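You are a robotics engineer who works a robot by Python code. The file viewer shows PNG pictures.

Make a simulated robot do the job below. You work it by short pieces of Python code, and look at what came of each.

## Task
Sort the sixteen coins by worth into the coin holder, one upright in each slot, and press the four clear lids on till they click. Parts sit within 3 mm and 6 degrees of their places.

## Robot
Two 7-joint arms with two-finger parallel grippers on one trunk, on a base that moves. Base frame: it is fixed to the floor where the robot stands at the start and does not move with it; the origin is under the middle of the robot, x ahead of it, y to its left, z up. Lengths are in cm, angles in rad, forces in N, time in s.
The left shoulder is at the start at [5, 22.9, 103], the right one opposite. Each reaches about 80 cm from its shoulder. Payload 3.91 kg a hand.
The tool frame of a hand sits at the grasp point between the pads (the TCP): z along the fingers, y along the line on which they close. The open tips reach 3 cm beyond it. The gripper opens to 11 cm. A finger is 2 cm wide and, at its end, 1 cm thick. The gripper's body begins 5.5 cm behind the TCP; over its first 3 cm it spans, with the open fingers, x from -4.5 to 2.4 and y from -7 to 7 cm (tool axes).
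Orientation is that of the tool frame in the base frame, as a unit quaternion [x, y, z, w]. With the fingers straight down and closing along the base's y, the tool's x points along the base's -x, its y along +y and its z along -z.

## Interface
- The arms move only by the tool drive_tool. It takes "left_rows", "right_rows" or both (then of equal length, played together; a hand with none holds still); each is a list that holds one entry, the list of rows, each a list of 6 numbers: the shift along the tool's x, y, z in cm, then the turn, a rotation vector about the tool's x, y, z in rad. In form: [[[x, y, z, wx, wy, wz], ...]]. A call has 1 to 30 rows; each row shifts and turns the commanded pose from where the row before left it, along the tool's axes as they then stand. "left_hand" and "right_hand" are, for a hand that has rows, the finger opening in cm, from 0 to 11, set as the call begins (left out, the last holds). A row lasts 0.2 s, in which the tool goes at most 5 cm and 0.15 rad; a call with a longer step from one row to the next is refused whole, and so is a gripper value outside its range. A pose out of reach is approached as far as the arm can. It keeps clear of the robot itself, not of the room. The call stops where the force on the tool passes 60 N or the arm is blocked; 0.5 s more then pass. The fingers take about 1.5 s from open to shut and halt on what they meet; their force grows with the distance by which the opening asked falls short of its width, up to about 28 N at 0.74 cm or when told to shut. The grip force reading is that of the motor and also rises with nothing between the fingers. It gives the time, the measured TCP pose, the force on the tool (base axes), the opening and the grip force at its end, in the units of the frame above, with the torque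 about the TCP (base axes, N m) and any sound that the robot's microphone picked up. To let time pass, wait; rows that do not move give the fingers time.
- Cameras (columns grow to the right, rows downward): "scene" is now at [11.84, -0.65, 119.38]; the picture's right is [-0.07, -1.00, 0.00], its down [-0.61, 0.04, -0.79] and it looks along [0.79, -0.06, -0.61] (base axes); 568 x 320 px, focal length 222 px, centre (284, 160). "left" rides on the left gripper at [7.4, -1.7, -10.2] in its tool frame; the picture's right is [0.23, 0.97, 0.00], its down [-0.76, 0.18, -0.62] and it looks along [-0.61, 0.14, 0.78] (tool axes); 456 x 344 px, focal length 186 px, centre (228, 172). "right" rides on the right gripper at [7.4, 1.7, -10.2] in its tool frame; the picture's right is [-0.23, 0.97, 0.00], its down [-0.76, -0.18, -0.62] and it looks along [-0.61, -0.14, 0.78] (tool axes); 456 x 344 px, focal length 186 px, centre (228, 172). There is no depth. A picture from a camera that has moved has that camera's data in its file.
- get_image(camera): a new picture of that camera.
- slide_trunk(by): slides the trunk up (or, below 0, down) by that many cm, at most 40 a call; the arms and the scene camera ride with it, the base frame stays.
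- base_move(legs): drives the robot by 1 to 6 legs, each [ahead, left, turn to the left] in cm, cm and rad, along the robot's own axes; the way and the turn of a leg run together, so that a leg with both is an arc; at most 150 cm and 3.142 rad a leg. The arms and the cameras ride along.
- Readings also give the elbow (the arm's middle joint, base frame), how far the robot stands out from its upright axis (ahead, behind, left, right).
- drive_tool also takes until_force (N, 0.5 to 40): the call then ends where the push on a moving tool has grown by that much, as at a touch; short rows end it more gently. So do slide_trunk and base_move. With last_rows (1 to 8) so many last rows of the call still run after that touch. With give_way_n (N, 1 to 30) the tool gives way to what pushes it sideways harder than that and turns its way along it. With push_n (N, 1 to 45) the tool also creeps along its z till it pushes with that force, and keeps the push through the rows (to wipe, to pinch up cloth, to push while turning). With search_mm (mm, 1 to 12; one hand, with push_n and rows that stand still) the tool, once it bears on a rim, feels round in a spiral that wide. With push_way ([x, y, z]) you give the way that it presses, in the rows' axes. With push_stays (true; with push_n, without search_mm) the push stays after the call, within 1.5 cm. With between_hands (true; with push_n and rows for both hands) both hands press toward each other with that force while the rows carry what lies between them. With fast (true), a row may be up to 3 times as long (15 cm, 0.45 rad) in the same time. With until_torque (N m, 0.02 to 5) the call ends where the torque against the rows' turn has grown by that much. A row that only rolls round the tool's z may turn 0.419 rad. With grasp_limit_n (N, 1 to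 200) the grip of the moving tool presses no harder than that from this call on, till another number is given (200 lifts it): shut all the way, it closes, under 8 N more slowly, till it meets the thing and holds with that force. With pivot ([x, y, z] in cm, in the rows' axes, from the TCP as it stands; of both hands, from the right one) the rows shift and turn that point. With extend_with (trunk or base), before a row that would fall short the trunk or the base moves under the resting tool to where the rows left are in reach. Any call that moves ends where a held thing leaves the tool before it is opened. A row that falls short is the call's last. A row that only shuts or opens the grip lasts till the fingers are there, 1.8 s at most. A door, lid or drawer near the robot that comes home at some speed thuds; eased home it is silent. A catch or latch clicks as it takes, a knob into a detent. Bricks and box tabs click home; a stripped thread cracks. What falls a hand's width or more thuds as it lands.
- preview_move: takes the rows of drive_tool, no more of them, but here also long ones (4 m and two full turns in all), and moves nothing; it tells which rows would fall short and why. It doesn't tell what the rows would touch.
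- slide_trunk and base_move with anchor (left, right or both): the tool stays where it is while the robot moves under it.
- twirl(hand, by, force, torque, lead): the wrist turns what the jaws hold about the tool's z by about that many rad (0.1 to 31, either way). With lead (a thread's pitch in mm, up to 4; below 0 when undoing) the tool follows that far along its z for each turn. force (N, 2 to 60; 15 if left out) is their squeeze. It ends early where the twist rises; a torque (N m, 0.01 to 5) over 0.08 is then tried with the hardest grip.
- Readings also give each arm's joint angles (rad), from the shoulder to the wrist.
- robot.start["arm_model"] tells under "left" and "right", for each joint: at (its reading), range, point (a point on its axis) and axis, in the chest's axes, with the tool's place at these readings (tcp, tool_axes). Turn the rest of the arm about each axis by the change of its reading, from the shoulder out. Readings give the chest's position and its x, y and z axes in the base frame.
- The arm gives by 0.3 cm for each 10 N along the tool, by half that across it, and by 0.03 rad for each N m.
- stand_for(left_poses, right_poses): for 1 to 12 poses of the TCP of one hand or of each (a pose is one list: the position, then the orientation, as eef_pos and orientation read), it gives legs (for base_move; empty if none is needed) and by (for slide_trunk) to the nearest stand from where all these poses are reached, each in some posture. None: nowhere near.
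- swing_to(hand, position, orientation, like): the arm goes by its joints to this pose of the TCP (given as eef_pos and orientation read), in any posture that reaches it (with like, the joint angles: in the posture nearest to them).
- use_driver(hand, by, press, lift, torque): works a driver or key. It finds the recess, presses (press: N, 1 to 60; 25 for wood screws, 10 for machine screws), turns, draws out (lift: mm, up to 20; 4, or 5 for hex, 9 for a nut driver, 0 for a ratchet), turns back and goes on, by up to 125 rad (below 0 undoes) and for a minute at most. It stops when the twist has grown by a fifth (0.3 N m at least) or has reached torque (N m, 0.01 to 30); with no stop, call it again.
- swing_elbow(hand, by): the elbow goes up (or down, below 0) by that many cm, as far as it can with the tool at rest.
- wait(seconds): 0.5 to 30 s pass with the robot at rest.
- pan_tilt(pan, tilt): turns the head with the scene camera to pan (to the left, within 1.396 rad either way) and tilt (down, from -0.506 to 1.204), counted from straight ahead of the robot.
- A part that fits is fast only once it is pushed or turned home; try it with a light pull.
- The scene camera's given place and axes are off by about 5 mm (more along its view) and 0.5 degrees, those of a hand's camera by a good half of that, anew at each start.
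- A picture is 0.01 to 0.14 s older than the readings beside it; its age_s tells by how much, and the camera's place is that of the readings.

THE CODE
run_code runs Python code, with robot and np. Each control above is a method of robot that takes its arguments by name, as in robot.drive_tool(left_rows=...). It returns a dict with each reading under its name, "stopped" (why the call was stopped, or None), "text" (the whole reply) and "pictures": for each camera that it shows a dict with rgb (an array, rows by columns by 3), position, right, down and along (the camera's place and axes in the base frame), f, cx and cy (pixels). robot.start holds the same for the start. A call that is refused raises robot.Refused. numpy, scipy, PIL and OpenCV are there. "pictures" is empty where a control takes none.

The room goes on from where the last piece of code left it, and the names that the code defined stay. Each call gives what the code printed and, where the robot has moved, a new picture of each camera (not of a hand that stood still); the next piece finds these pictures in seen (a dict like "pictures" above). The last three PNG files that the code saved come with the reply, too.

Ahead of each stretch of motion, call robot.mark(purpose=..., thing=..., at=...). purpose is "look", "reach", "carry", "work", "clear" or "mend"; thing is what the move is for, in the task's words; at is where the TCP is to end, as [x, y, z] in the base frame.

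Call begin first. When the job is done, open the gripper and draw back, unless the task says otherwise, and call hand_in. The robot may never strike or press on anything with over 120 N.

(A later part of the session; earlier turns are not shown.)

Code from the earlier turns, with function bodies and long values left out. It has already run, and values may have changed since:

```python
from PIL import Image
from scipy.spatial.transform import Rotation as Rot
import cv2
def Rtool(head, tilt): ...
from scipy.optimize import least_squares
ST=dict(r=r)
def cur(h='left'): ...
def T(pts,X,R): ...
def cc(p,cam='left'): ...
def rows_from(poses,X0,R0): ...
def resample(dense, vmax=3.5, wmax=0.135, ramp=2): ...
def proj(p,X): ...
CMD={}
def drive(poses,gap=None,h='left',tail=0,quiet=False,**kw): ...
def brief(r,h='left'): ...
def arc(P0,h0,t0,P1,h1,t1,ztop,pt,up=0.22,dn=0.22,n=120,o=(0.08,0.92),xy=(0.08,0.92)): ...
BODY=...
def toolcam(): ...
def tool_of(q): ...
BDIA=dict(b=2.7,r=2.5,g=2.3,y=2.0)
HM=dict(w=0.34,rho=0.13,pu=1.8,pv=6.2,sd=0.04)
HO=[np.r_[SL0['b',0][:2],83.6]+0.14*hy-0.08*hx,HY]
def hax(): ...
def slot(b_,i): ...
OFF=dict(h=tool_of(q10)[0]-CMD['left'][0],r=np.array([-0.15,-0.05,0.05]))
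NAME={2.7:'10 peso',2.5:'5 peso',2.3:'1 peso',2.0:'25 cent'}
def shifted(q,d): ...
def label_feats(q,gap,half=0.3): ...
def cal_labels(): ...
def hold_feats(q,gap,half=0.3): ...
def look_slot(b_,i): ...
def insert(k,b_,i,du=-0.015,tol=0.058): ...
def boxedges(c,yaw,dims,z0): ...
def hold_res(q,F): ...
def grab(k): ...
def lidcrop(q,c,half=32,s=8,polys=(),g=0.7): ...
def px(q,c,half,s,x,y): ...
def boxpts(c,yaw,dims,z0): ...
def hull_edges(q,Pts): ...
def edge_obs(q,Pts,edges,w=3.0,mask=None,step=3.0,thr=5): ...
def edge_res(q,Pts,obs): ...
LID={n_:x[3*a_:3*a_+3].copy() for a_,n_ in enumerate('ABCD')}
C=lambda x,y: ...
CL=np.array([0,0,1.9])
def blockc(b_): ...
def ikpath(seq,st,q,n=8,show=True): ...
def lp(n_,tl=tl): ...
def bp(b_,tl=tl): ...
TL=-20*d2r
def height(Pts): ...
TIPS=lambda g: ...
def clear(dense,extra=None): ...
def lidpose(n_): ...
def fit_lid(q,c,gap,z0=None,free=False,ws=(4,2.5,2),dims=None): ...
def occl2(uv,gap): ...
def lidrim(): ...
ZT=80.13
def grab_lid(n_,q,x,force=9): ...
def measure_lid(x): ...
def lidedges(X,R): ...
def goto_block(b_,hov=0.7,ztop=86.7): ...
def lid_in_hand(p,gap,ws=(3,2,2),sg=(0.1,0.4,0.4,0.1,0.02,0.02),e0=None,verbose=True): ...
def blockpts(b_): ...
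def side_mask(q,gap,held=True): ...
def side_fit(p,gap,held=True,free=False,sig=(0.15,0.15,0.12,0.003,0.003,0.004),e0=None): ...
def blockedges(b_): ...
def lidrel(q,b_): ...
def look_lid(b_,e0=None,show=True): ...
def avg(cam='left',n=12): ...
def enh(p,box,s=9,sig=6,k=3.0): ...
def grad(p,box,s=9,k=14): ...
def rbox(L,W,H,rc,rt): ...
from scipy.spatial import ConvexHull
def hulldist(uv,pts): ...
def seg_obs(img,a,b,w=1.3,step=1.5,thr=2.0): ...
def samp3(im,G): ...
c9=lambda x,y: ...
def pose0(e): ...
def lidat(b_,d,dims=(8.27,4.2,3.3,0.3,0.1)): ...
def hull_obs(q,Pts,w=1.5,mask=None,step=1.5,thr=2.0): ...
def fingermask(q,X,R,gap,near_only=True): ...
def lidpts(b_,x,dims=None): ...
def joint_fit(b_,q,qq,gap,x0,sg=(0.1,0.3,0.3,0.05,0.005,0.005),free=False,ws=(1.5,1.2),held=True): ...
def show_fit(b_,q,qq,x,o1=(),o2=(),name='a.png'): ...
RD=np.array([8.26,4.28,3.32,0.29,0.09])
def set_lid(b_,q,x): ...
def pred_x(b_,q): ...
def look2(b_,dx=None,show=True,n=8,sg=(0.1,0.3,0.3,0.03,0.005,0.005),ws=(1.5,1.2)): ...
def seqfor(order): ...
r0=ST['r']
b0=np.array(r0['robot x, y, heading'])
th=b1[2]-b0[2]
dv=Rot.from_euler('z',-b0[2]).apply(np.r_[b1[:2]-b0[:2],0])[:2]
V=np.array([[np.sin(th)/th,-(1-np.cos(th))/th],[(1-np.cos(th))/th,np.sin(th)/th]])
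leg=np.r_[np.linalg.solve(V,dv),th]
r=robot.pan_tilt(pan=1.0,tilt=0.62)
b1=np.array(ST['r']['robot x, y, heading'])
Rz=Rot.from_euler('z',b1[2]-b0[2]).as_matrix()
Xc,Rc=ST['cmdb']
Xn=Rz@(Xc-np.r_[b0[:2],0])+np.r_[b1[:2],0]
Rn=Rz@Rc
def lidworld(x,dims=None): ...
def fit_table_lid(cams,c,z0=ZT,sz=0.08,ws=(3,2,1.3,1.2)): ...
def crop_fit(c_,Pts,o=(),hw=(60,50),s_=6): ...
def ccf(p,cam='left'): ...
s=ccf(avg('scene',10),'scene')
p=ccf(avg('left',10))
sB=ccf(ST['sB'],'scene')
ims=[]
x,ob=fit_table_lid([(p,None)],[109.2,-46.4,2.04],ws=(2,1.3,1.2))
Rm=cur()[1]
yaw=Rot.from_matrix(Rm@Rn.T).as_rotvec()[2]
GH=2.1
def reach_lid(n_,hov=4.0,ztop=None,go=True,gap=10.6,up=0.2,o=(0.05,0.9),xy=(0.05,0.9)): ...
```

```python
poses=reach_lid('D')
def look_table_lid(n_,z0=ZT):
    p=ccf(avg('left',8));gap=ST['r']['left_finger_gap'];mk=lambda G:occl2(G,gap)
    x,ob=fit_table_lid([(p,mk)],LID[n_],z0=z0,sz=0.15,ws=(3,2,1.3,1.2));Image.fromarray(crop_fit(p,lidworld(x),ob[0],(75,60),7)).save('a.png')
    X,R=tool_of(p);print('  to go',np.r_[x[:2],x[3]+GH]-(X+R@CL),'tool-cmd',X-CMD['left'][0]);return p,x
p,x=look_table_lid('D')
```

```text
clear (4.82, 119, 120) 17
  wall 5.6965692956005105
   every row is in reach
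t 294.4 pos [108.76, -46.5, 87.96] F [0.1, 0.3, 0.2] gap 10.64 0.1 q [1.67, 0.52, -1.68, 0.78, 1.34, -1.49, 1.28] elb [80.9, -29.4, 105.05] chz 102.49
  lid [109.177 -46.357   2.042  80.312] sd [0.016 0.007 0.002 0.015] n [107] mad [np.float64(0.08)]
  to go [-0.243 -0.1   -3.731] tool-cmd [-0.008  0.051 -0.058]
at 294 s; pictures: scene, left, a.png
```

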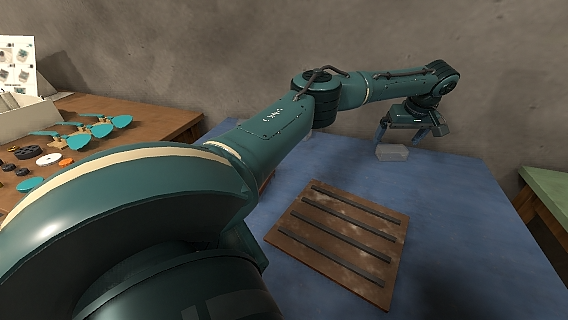

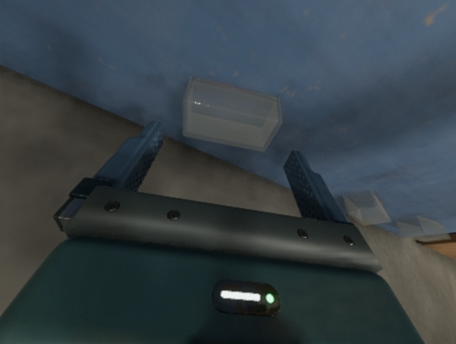

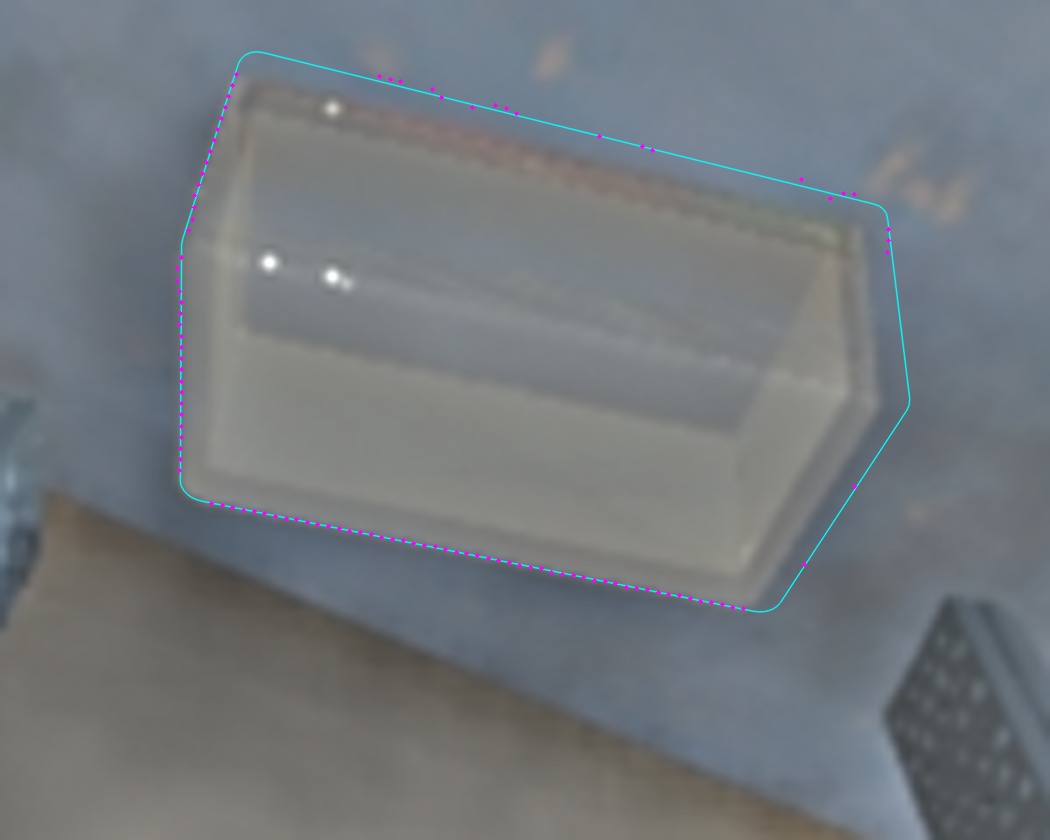

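```python
gap=ST['r']['left_finger_gap'];mk=lambda G:occl2(G,gap)
ims=[]
for c,z0 in (([109.7,-46.3,2.042],79.7),([109.5,-46.3,2.042],80.0)):
    x,ob=fit_table_lid([(p,mk)],c,z0=z0,sz=0.5,ws=(3,2,1.3,1.2));ims.append(crop_fit(p,lidworld(x),ob[0],(62,50),7))
Image.fromarray(np.vstack([np.hstack(ims),np.hstack([grad(p,(170,62,294,162),7,18),enh(p,(170,62,294,162),7,10,3)])])).save('a.png')
```

```text
lid [109.732 -46.174   2.042  79.853] sd [0.008 0.006 0.002 0.01 ] n [169] mad [np.float64(0.19)]
  lid [109.732 -46.174   2.042  79.853] sd [0.008 0.006 0.002 0.01 ] n [169] mad [np.float64(0.19)]
at 294 s; pictures: a.png
```

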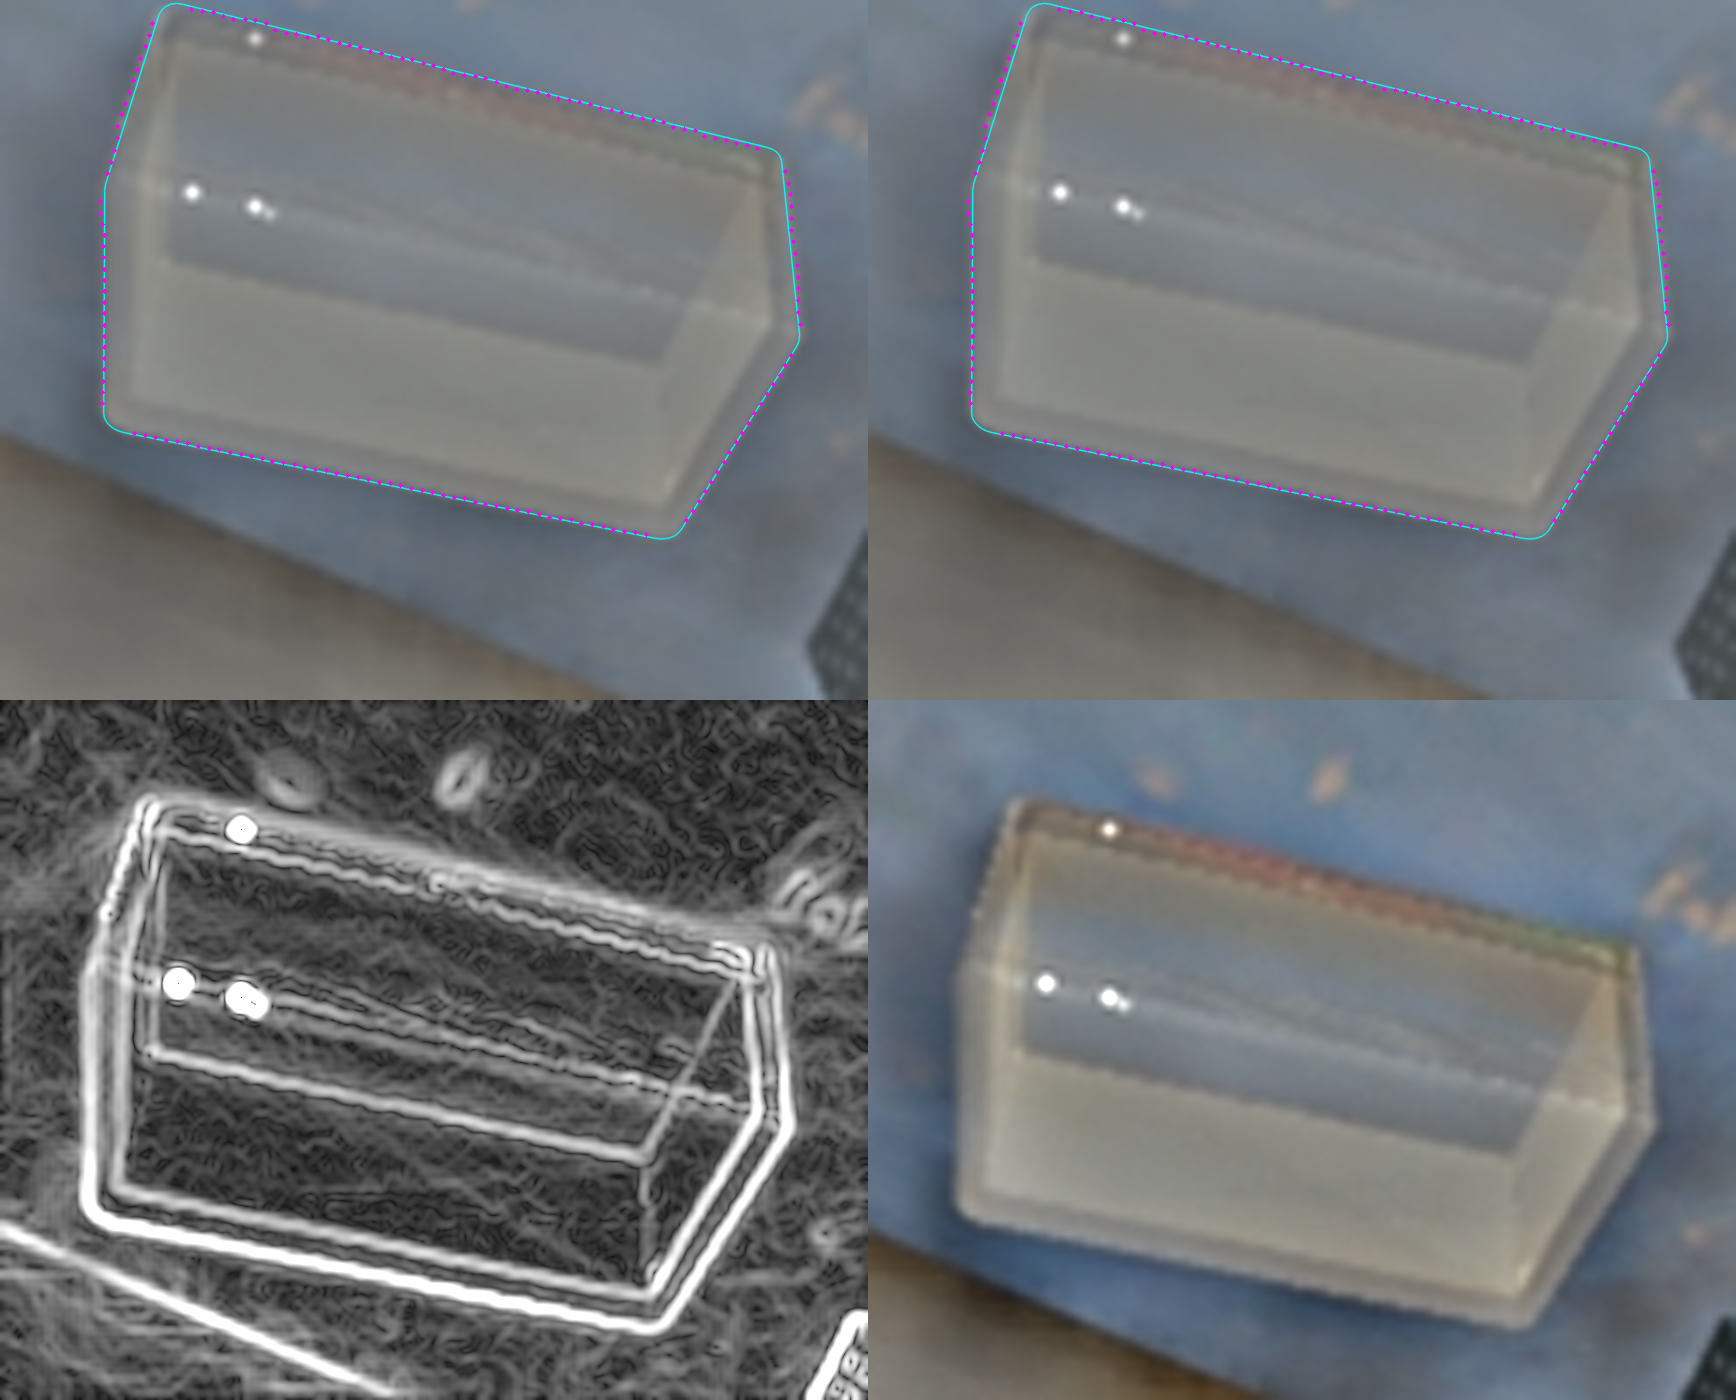

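```python
def hand_fit(p,gap,start,sg=(0.03,0.5,0.5,0.02,0.004,0.004),offs=None,ws=(2,1.3,1.2),name='a.png'):
    # lid pose in the tool frame from the hand camera alone; several starts, best edge support wins
    tc=dict(toolcam());tc['rgb']=p['rgb'];tc['f32']=p['f32'];pl0,Rl0=start;piv=np.array([0,0,2.0]);sg=np.array(sg);B=rbox(*RD)
    def pose_(e): Rn=Rl0@Rot.from_rotvec(e[3:]).as_matrix();return pl0+Rl0@(piv+e[:3])-Rn@piv,Rn
    def pts(e): a,b=pose_(e);return B@b.T+a
    best=[]
    for o in (offs or [(0,0),(0,-0.3),(0,-0.6),(0.2,-0.15),(-0.2,-0.15),(0.25,-0.5),(-0.25,-0.5)]):
        e=np.array([0,o[0],o[1],0,0,0.])
        for w in ws:
            ob=hull_obs(tc,pts(e),w)
            def f(e): rs=hulldist(proj(tc,pts(e)),ob)/0.3;return np.r_[np.sign(rs)*np.sqrt(2*np.log1p(rs**2/2)),e/sg]
            e=least_squares(f,e,x_scale=sg).x
        rs=hulldist(proj(tc,pts(e)),ob);best.append((float(np.exp(-0.5*(rs/0.4)**2).sum()),e,ob,rs))
    best.sort(key=lambda t:-t[0]);sc,e,ob,rs=best[0]
    print('  in hand: shift',e[:3],'turn',np.degrees(e[3:]).round(2),'score %.0f of %d'%(sc,len(ob)),'others',[(round(b[0]),b[1][1:3].round(2).tolist()) for b in best[1:] if np.abs(b[1]-e)[:3].max()>0.05])
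    if name: Image.fromarray(crop_fit(tc,pts(e),ob,(75,65),7)).save(name)
    return pose_(e)
def grab2(n_,q,x,force=9):
    X,R=tool_of(q);Xc,Rc=CMD['left']
    d=np.r_[x[:2],x[3]+GH]-(X+R@CL);dyaw=(x[2]+np.pi/2-np.arctan2(R[1,0],R[0,0])+np.pi)%(2*np.pi)-np.pi
    print('  to go',d,np.degrees(dyaw));assert np.linalg.norm(d[:2])<1.2 and -5<d[2]<-3.0 and abs(dyaw)<0.12
    P0=Xc+Rc@CL;poses=[]
    for a_,z_ in zip((0.4,0.85,1,1,1,1),(0.06,0.2,0.45,0.7,0.9,1)):
        Rn=Rot.from_euler('z',dyaw*a_).as_matrix()@Rc;poses.append((P0+d*[a_,a_,z_]-Rn@CL,Rn))
    r=drive(poses,gap=9.8,quiet=True);assert not r['stopped'];ST['ht']=(ST['ht'][0]+dyaw,TL)
    r=drive([CMD['left']],gap=0,grasp_limit_n=force)
    R=Rtool(np.pi/2,TL);start=(CL+R.T@[0,0,-GH]+[0,-0.02,0],R.T)
    ST['lid']=hand_fit(avg('left',8),r['left_finger_gap'],start,offs=[(0,0),(0.25,0),(-0.25,0),(0,0.3),(0,-0.3)]);ST['lid0']=ST['lid'];print('  lid in tool',ST['lid'][0]);LID.pop(n_)
ZT=79.9
grab2('D',p,x)
```

```text
to go [ 0.312  0.083 -4.191] 0.345830754140637
t 297.7 pos [109.16, -46.52, 83.79] F [0.4, 0.0, 0.8] gap 8.29 7.0 q [1.59, 0.51, -1.67, 0.75, 1.31, -1.42, 1.3] elb [81.23, -29.78, 102.96] chz 102.49
  in hand: shift [0.004 0.062 0.043] turn [2.3  0.11 0.12] score 164 of 195 others [(149, [-0.04, 0.1]), (114, [0.15, -0.17]), (107, [0.07, 0.39])]
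  lid in tool [ 0.836 -0.02   3.783]
at 298 s; pictures: scene, left, a.png
```

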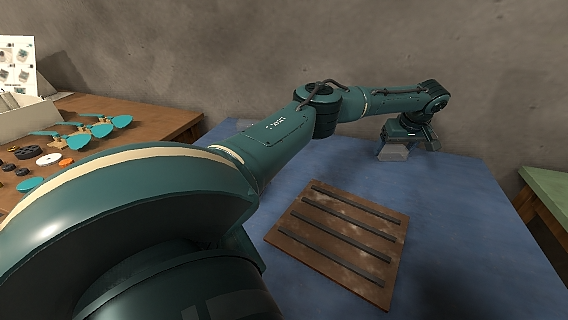

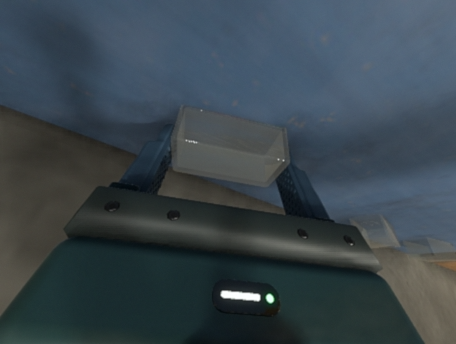

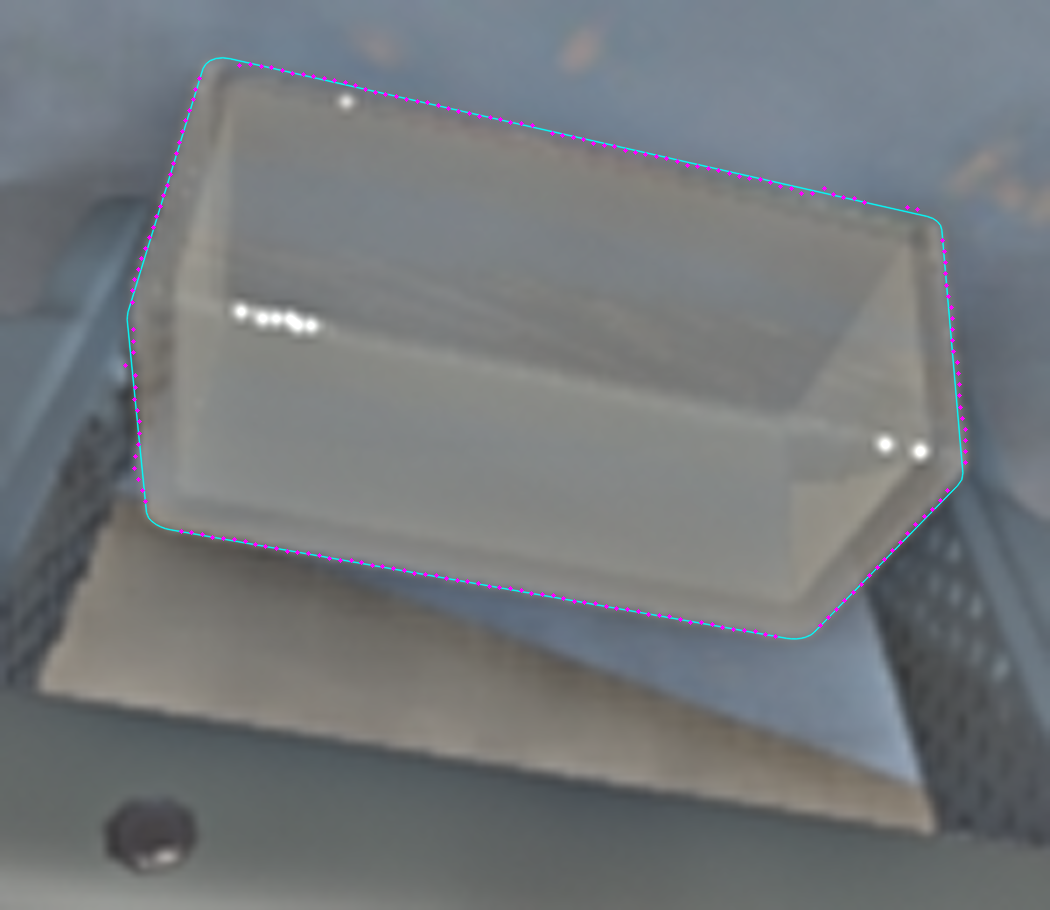

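```python
pg=avg('left',12);tc=dict(toolcam());tc['rgb']=pg['rgb'];tc['f32']=pg['f32'];pl,Rl=ST['lid']
o1=hull_obs(tc,rbox(*RD)@Rl.T+pl,1.2);o0=hull_obs(p,lidworld(x),1.2,mask=lambda G:occl2(G,10.6))
Rt=tool_of(cc(pg))[1];print('tool tilt',np.degrees(np.arcsin(Rt[2,0])),np.degrees(np.arcsin(Rt[2,1])))
R0=Rtool(np.pi/2,TL).T
for sL in (0.005,):
  for d0,sd0 in (([4.28,3.32,0.29,0.09],[0.1,0.1,0.15,0.1]),([4.27,3.3,0.1,0.1],[0.02,0.1,0.15,0.1])):
    y0=np.r_[pl,0,0,0,x,8.27,d0];sg=np.r_[0.5,0.1,0.5,0.003,0.004,0.004,0.5,0.5,0.02,0.5,sL,sd0]
    def f(y):
        D=y[10:];rs=np.r_[hulldist(proj(tc,rbox(*D)@(R0@Rot.from_rotvec(y[3:6]).as_matrix()).T+y[:3]),o1),hulldist(proj(p,lidworld(y[6:10],D)),o0)]/0.3
        return np.r_[np.sign(rs)*np.sqrt(2*np.log1p(rs**2/2)),(y-y0)/sg]
    s_=least_squares(f,y0,x_scale=sg);y=s_.x;sd=np.sqrt(np.diag(np.linalg.inv(s_.jac.T@s_.jac)))
    print(y[:3],np.degrees(y[3:6]),y[6:10],'dims',y[10:],sd[10:],'mad',np.median(np.abs(s_.fun[:len(o1)]))*0.3,np.median(np.abs(s_.fun[len(o1):-15]))*0.3,s_.cost)
    X,R=tool_of(cc(pg));print('   world from grasp view',X+R@y[:3])
```

```text
tool tilt -20.177484317854912 0.23067981243447866
[ 0.772 -0.017  3.811] [ 0.144  0.168 -0.156] [109.707 -46.191   2.041  79.903] dims [8.27  4.246 3.269 0.195 0.061] [0.005 0.033 0.041 0.07  0.07 ] mad 0.10116655919248686 0.10110965417388641 54.20093802012688
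   world from grasp view [109.74  -46.182  79.749]
[ 0.766 -0.017  3.81 ] [ 0.138  0.169 -0.167] [109.714 -46.186   2.041  79.899] dims [8.27  4.259 3.249 0.196 0.037] [0.005 0.017 0.027 0.052 0.07 ] mad 0.09857634815937644 0.10298079041353668 54.47783123402519
   world from grasp view [109.745 -46.179  79.752]
at 298 s; pictures: none, as the robot has not moved
```

```python
RD=np.array([8.27,4.26,3.26,0.2,0.05]);LD=RD[:3].copy()
ST['lid']=(y[:3].copy(),R0@Rot.from_rotvec(y[3:6]).as_matrix());ST['lid0']=ST['lid']
def carry2(b_,hov=1.7,ztop=87.2,go=True,up=0.22,xy=(0.06,0.88)):
    pl,Rl=ST['lid'];Xc,Rc=CMD['left'];h0,t0=ST['ht'];ux,uy=hax()
    h1=HO[1]+np.pi/2;P1=slot(b_,0)+ux*HM['ub']+[0,0,hov]-OFF['b']
    dense=arc(Xc+Rc@pl,h0,t0,P1,h1,TL,ztop,pl,up=up,dn=0.1,o=(0.06,0.86),xy=xy)
    poses=resample(dense,vmax=2.6,wmax=0.115,ramp=3);c=clear(dense);c2=clear(dense[14:-16],lidrim());print('  clear',c,c2,len(poses))
    pv=robot.preview_move(left_rows=[rows_from(poses,*CMD['left'])[:30]])['text'];print('  ',pv[:300])
    if not go: return poses
    assert c[0]>1 and c2[0]>0.9 and pv.startswith('every row')
    robot.mark(purpose="carry",thing="clear lid onto the %s block"%NAME[BDIA[b_]],at=(poses[-1][0]-[0,0,hov+1.4]).tolist())
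    r=drive(poses,tail=1);ST['ht']=(h1,TL);assert not r['stopped']
poses=carry2('r',go=False)
print(np.array([X+R@ST['lid'][0] for X,R in poses]).round(1))
```

```text
clear (8.14, 0, 120) (1.43, 89, 90) 24
   every row is in reach
[[109.7 -46.3  80.6]
 [109.7 -46.2  81.9]
 [109.1 -45.5  83.2]
 [107.8 -43.9  84.4]
 [106.4 -42.   85.3]
 [104.9 -40.   85.9]
 [103.4 -38.1  86.4]
 [101.9 -36.1  86.7]
 [100.3 -34.1  87. ]
 [ 98.8 -32.   87.1]
 [ 97.2 -30.   87.2]
 [ 95.7 -28.   87.2]
 [ 94.1 -26.   87.2]
 [ 92.6 -23.9  87.2]
 [ 91.  -21.9  87.2]
 [ 89.5 -19.8  87.2]
 [ 87.9 -17.8  87.2]
 [ 86.3 -15.7  87.2]
 [ 84.8 -13.7  87.2]
 [ 83.2 -11.6  87.2]
 [ 81.7  -9.7  87.2]
 [ 81.   -8.7  87. ]
 [ 80.9  -8.6  85.9]
 [ 80.9  -8.6  85.2]]
at 298 s; pictures: scene
```

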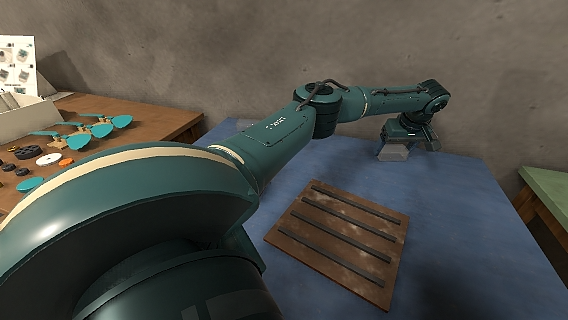

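```python
carry2('r')
def look3(b_,n=8,offs=None,e0=None,sig=(0.15,0.15,0.12,0.003,0.003,0.004)):
    p=avg('left',n);gap=ST['r']['left_finger_gap']
    ST['lid']=hand_fit(p,gap,ST['lid'],offs=offs,name=None)
    q=side_fit(p,gap,e0=e0,sig=sig);q['f32']=p['f32'];x=pred_x(b_,q);ST['l3']=(q,x)
    print('  lid u,v,z',x[:3],'roll,pitch,yaw',np.degrees(x[3:]).round(2),'in tool',ST['lid'][0],'tool-cmd',(tool_of(q)[0]-CMD['left'][0]).round(2))
    bx=(130,0,340,200);im=enh(q,bx,6,8,1.5).copy()
    for P_,col in[(lidpts(b_,x),(0,255,255))]+[(blockpts(k),(255,255,0)) for k in 'brgy' if ((blockpts(k)-q['position'])@q['along']>2).all()]:
        uv=proj(q,P_);uv=uv[ConvexHull(uv).vertices];cv2.polylines(im,[np.round((uv-bx[:2])*6*16-8).astype(np.int32)],True,col,1,cv2.LINE_AA,4)
    Image.fromarray(im).save('a.png');return x
x=look3('r',sig=(0.3,0.3,0.2,0.004,0.004,0.008))
```

```text
clear (8.14, 0, 120) (1.43, 89, 90) 24
   every row is in reach
t 302.9 pos [80.73, -7.94, 89.03] F [-0.4, 0.2, 1.1] gap 8.29 6.7 q [1.81, 2.14, -1.53, 1.88, 1.84, -1.7, -1.12] elb [51.64, 4.6, 99.26] chz 102.5
  in hand: shift [-0.007 -0.002 -0.007] turn [ 0.29  0.12 -0.12] score 186 of 201 others [(151, [0.2, -0.45]), (140, [0.08, -0.63]), (113, [-0.19, -0.51]), (106, [0.33, -0.14]), (92, [0.02, -0.24])]
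  side fit e [-0.027  0.082  0.015] [-0.26 -0.08 -0.25] sd [0.013 0.011 0.012] nF 24 {'r': 33, 'g': 95, 'y': 0} med 0.3 
  lid u,v,z [-0.025  0.086  1.649] roll,pitch,yaw [ 0.28  0.23 -0.56] in tool [ 0.776 -0.028  3.814] tool-cmd [-0.05  0.07 -0.03]
at 303 s; pictures: scene, left, a.png
```

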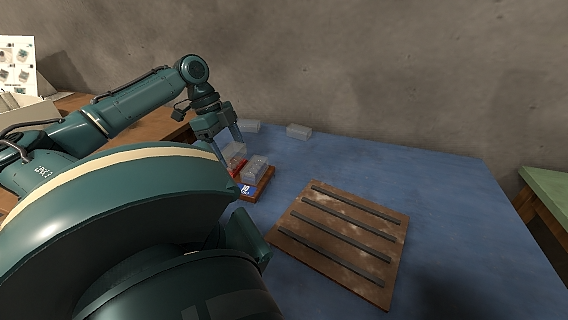

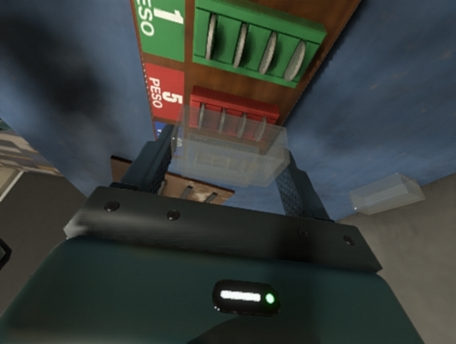

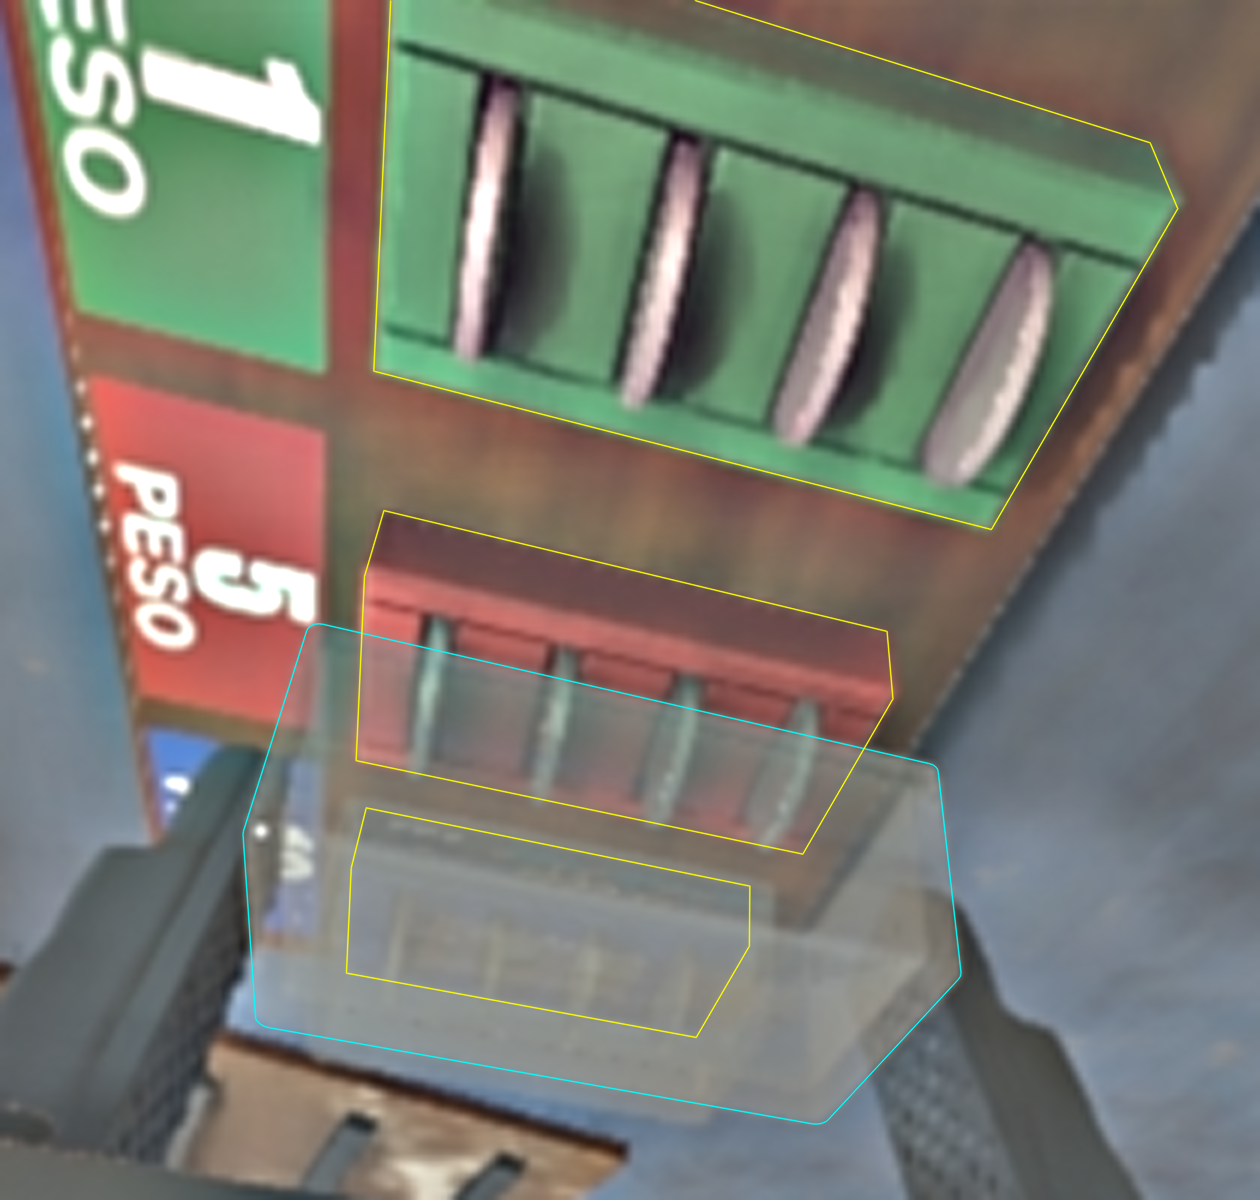

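```python
def corr_poses(x,zs,ws,k=1.0):
    Xc,Rc=CMD['left'];pl,Rl=ST['lid'];P0=Xc+Rc@pl;ux,uy=hax();d=-(x[0]*ux+x[1]*uy)*k
    rv=-(x[3]*ux*0.5+x[4]*uy*0.7+x[5]*np.array([0,0,1.]))*k;out=[]
    for z,a_ in zip(zs,ws):
        Rn=Rot.from_rotvec(rv*a_).as_matrix()@Rc;out.append((P0+d*a_+[0,0,-z]-Rn@pl,Rn))
    return out
def near_block(b_,x,h=0.25):
    D=x[2]-h;r=drive(corr_poses(x,D*np.array([0.15,0.45,0.8,1]),(0.6,1,1,1)),tail=1,until_force=4);assert not r['stopped']
    return look3(b_,offs=[(0,0),(0.1,-0.1)])
x=near_block('r',x)
```

```text
t 304.2 pos [80.73, -8.08, 87.62] F [0.1, 0.2, 1.1] gap 8.29 6.8 q [1.8, 2.16, -1.57, 1.89, 1.83, -1.65, -1.12] elb [51.3, 4.52, 99.16] chz 102.5
  in hand: shift [-0.004  0.109  0.016] turn [-1.55  0.32 -0.84] score 152 of 199 others [(138, [-0.01, -0.12])]
  side fit e [ 0.006  0.121 -0.031] [-0.23 -0.04 -0.23] sd [0.01  0.009 0.011] nF 18 {'r': 31, 'g': 111, 'y': 0} med 0.26 
  lid u,v,z [-0.048  0.003  0.342] roll,pitch,yaw [-1.24  0.52 -0.81] in tool [ 0.821 -0.043  3.779] tool-cmd [-0.07  0.    0.05]
at 304 s; pictures: scene, left, a.png
```

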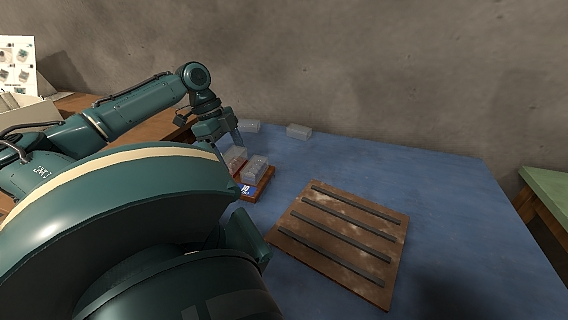

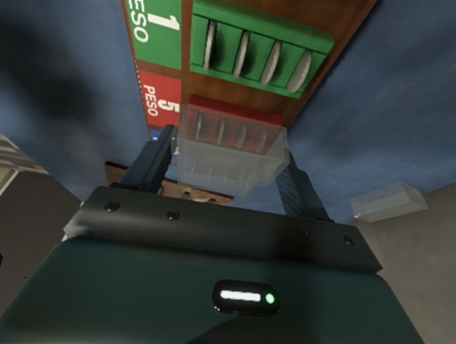

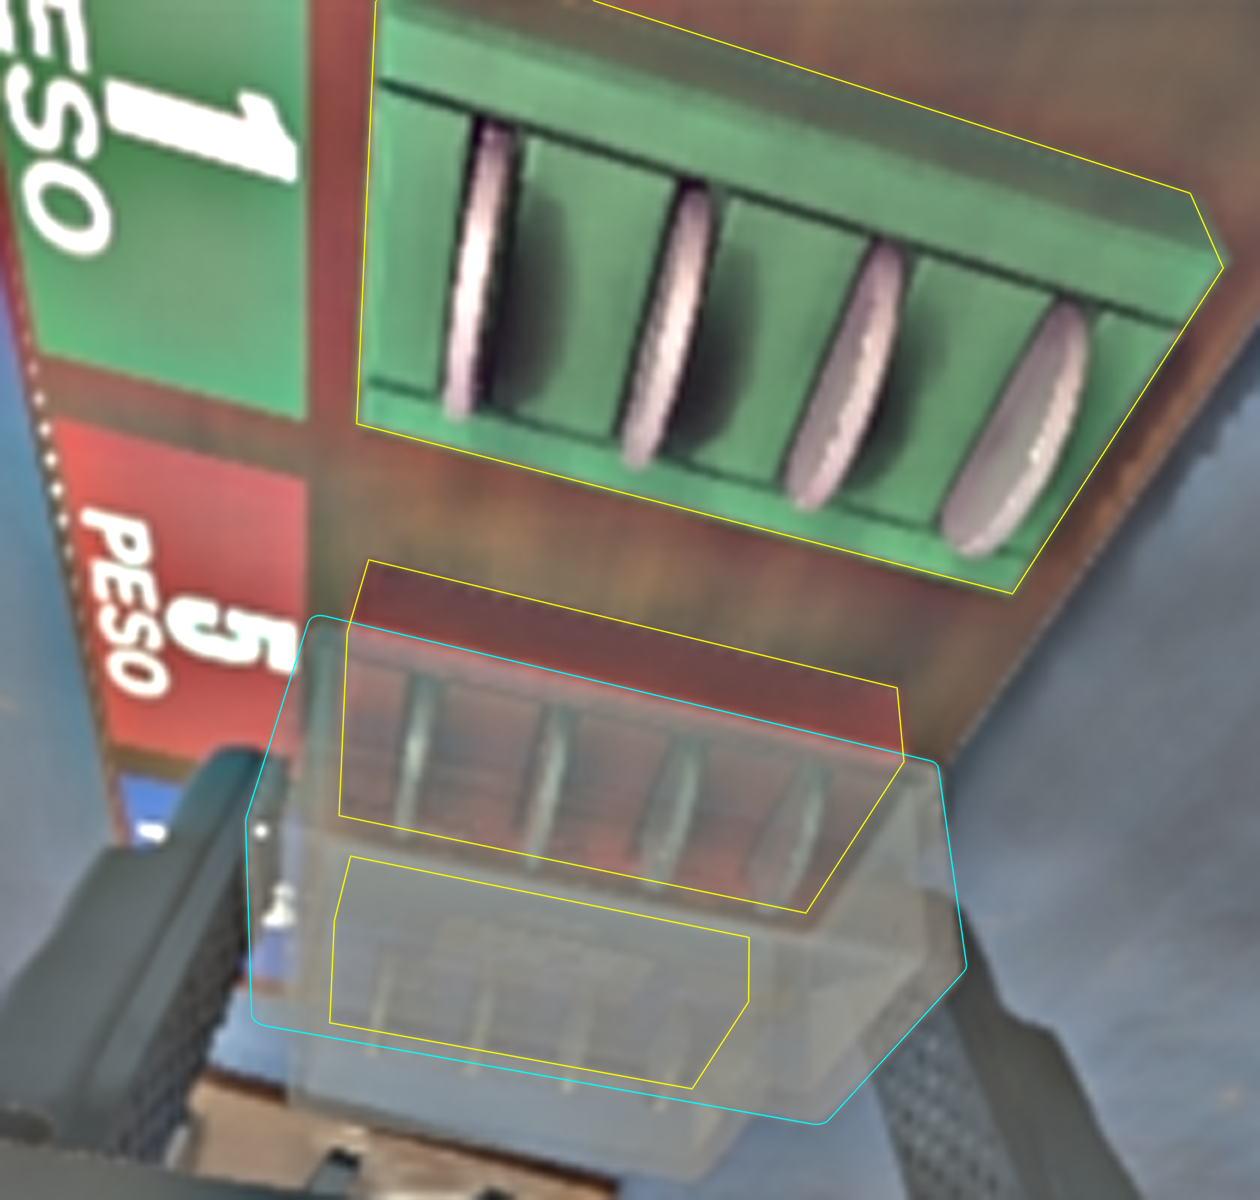

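```python
ST['lid']=(ST['lid0'][0]+[0,-0.005,0],ST['lid0'][1]);q=ST['l3'][0];x=pred_x('r',q);print(x[:3],np.degrees(x[3:]))
Image.fromarray(np.hstack([crop_fit(q,lidpts('r',x),(),(70,60),6),enh(q,(160,85,300,205),6,8,2.5)])).save('a.png')
```

```text
[-0.027 -0.06   0.332] [0.02  0.091 0.143]
at 304 s; pictures: a.png
```

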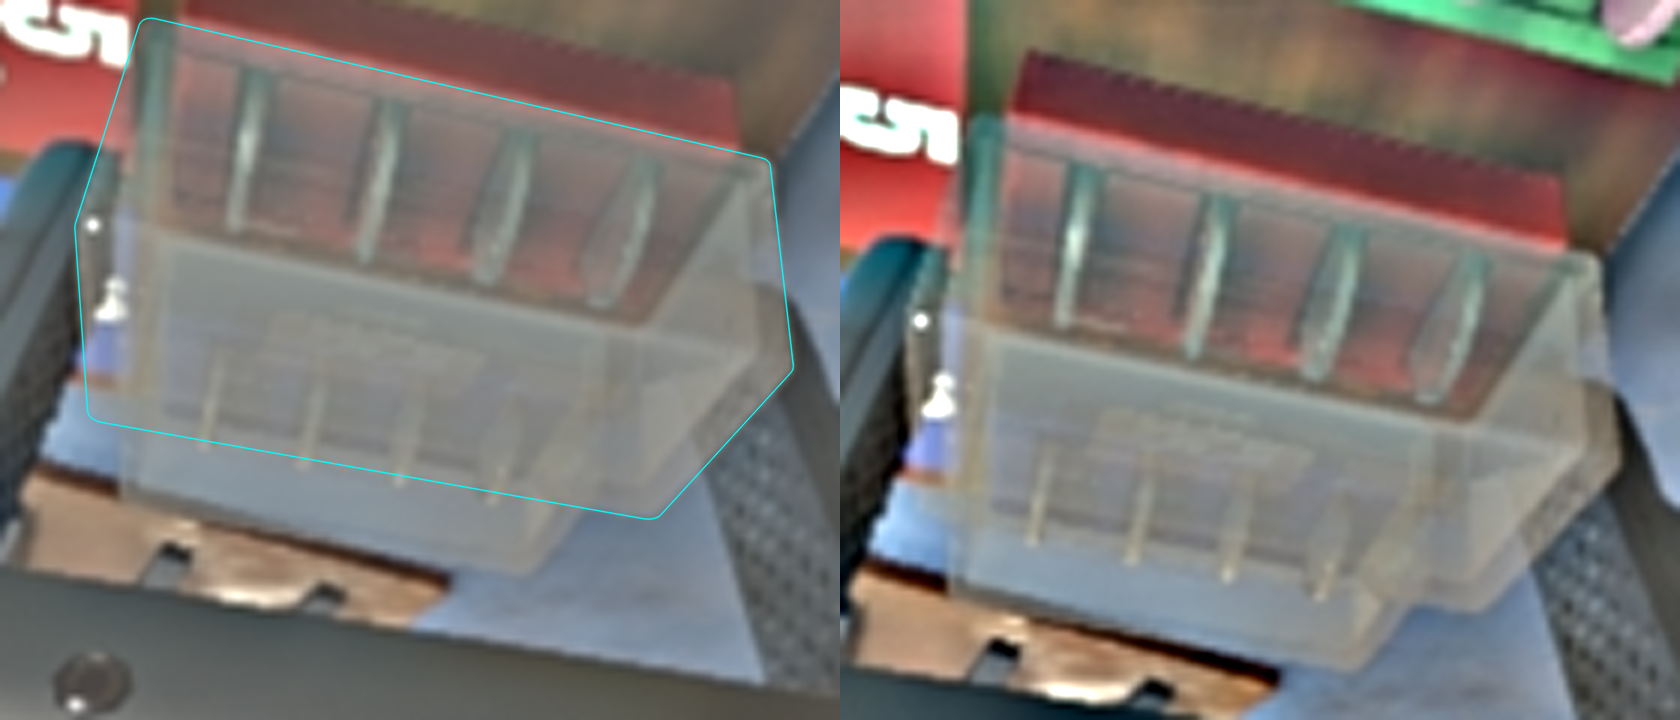

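```python
SEAT=np.array([0.02,-0.025,0,0,0,0])
def slide_on(b_,x):
    zs=np.array([0.08,0.22,0.4,0.65,0.95,1.25,1.5,1.7,1.85,1.95])+(x[2]-0.33)*np.array([0.2,0.6,1,1,1,1,1,1,1,1]);z0=CMD['left'][0][2]
    r=drive(corr_poses(x-SEAT,zs,[0.8]+[1]*9),until_force=3)
    p=avg('left',6);q=side_fit(p,r['left_finger_gap']);q['f32']=p['f32'];x=pred_x(b_,q);print('  went',z0-CMD['left'][0][2],'lid (as held)',x[:3],np.degrees(x[3:]))
    Image.fromarray(np.hstack([crop_fit(q,lidpts(b_,x),(),(70,65),6),enh(q,(160,70,300,200),6,8,2.5)])).save('a.png');return x
x=slide_on('r',x)
```

```text
t 306.6 pos [80.85, -8.15, 86.01] F [0.4, 0.7, 0.7] gap 8.29 7.1 q [1.8, 2.17, -1.62, 1.9, 1.81, -1.6, -1.13] elb [51.09, 4.59, 99.02] chz 102.5
   ["stopped in row 9 (left hand): the force on the tool changed by as much as was asked; the commanded pose now lies on the row's line, as far along as the tool got"]
  side fit e [ 0.096  0.027 -0.038] [-0.07 -0.02 -0.1 ] sd [0.008 0.009 0.016] nF 16 {'r': 0, 'g': 126, 'y': 0} med 0.31 
  went 1.6823862612505565 lid (as held) [-0.189 -0.083 -1.292] [0.15  0.135 0.26 ]
at 307 s; pictures: scene, left, a.png
```

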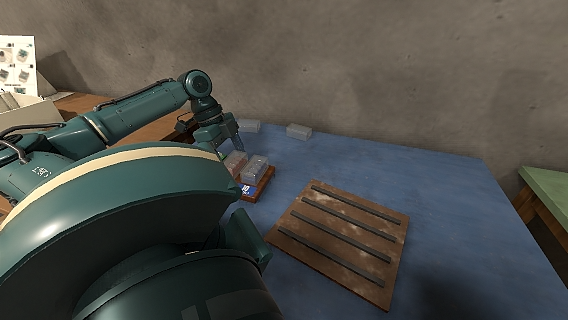

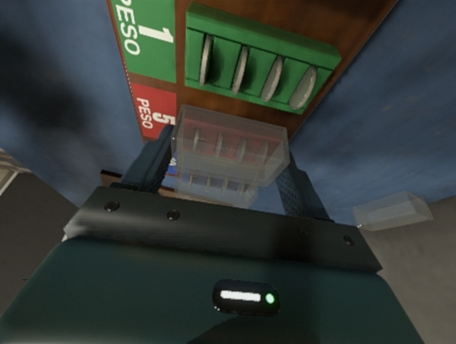

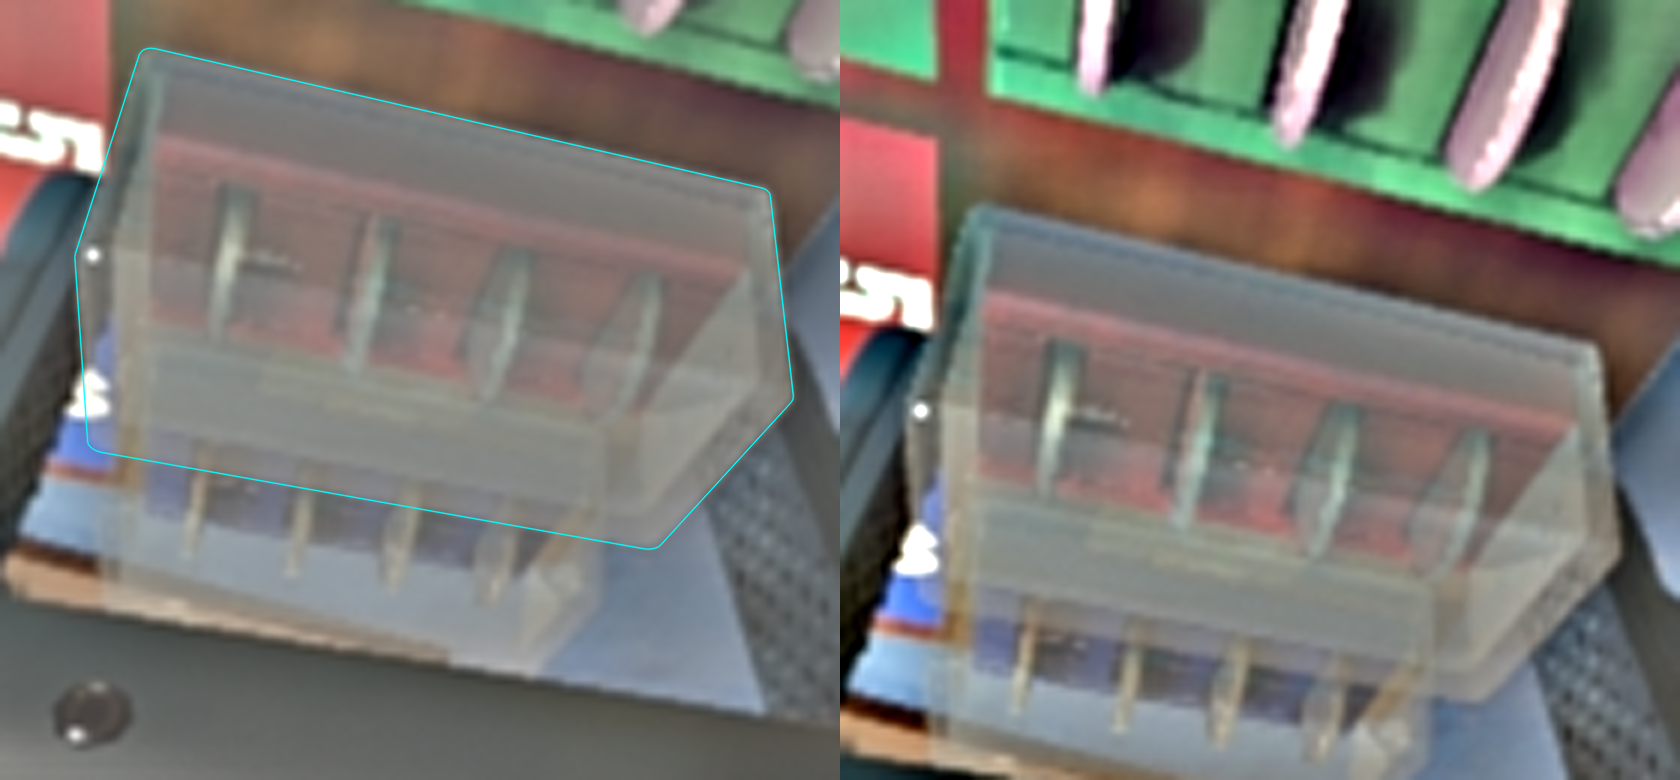

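```python
p=avg('left',10);gap=ST['r']['left_finger_gap']
for e0 in (None,[0.2,0,0,0,0,0],[-0.1,0,0,0,0,0]):
    q=side_fit(p,gap,e0=e0);q['f32']=p['f32'];x=pred_x('r',q);print(x[:3],tool_of(q)[0],tool_of(cc(p))[0],CMD['left'][0])
bx=(130,0,350,200);im=enh(q,bx,6,8,1.5).copy()
for P_,col in[(lidpts('r',x),(0,255,255))]+[(blockpts(k),(255,255,0)) for k in 'brg']:
    uv=proj(q,P_);uv=uv[ConvexHull(uv).vertices];cv2.polylines(im,[np.round((uv-bx[:2])*6*16-8).astype(np.int32)],True,col,1,cv2.LINE_AA,4)
Image.fromarray(im).save('a.png')
```

```text
side fit e [ 0.095  0.026 -0.039] [-0.05 -0.02 -0.09] sd [0.008 0.009 0.016] nF 16 {'r': 0, 'g': 127, 'y': 0} med 0.3 
[-0.189 -0.083 -1.292] [80.604 -8.156 86.121] [80.508 -8.182 86.159] [80.871 -8.065 86.01 ]
  side fit e [ 0.259  0.056 -0.004] [ 0.12 -0.16 -0.07] sd [0.007 0.009 0.015] nF 17 {'r': 0, 'g': 136, 'y': 0} med 0.3 
[-0.013 -0.062 -1.259] [80.767 -8.126 86.155] [80.508 -8.182 86.159] [80.871 -8.065 86.01 ]
  side fit e [-0.212 -0.007 -0.026] [ 0.08 -0.05 -0.09] sd [0.012 0.009 0.016] nF 15 {'r': 0, 'g': 107, 'y': 0} med 0.17 
[-0.495 -0.072 -1.28 ] [80.296 -8.189 86.134] [80.508 -8.182 86.159] [80.871 -8.065 86.01 ]
at 307 s; pictures: a.png
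```

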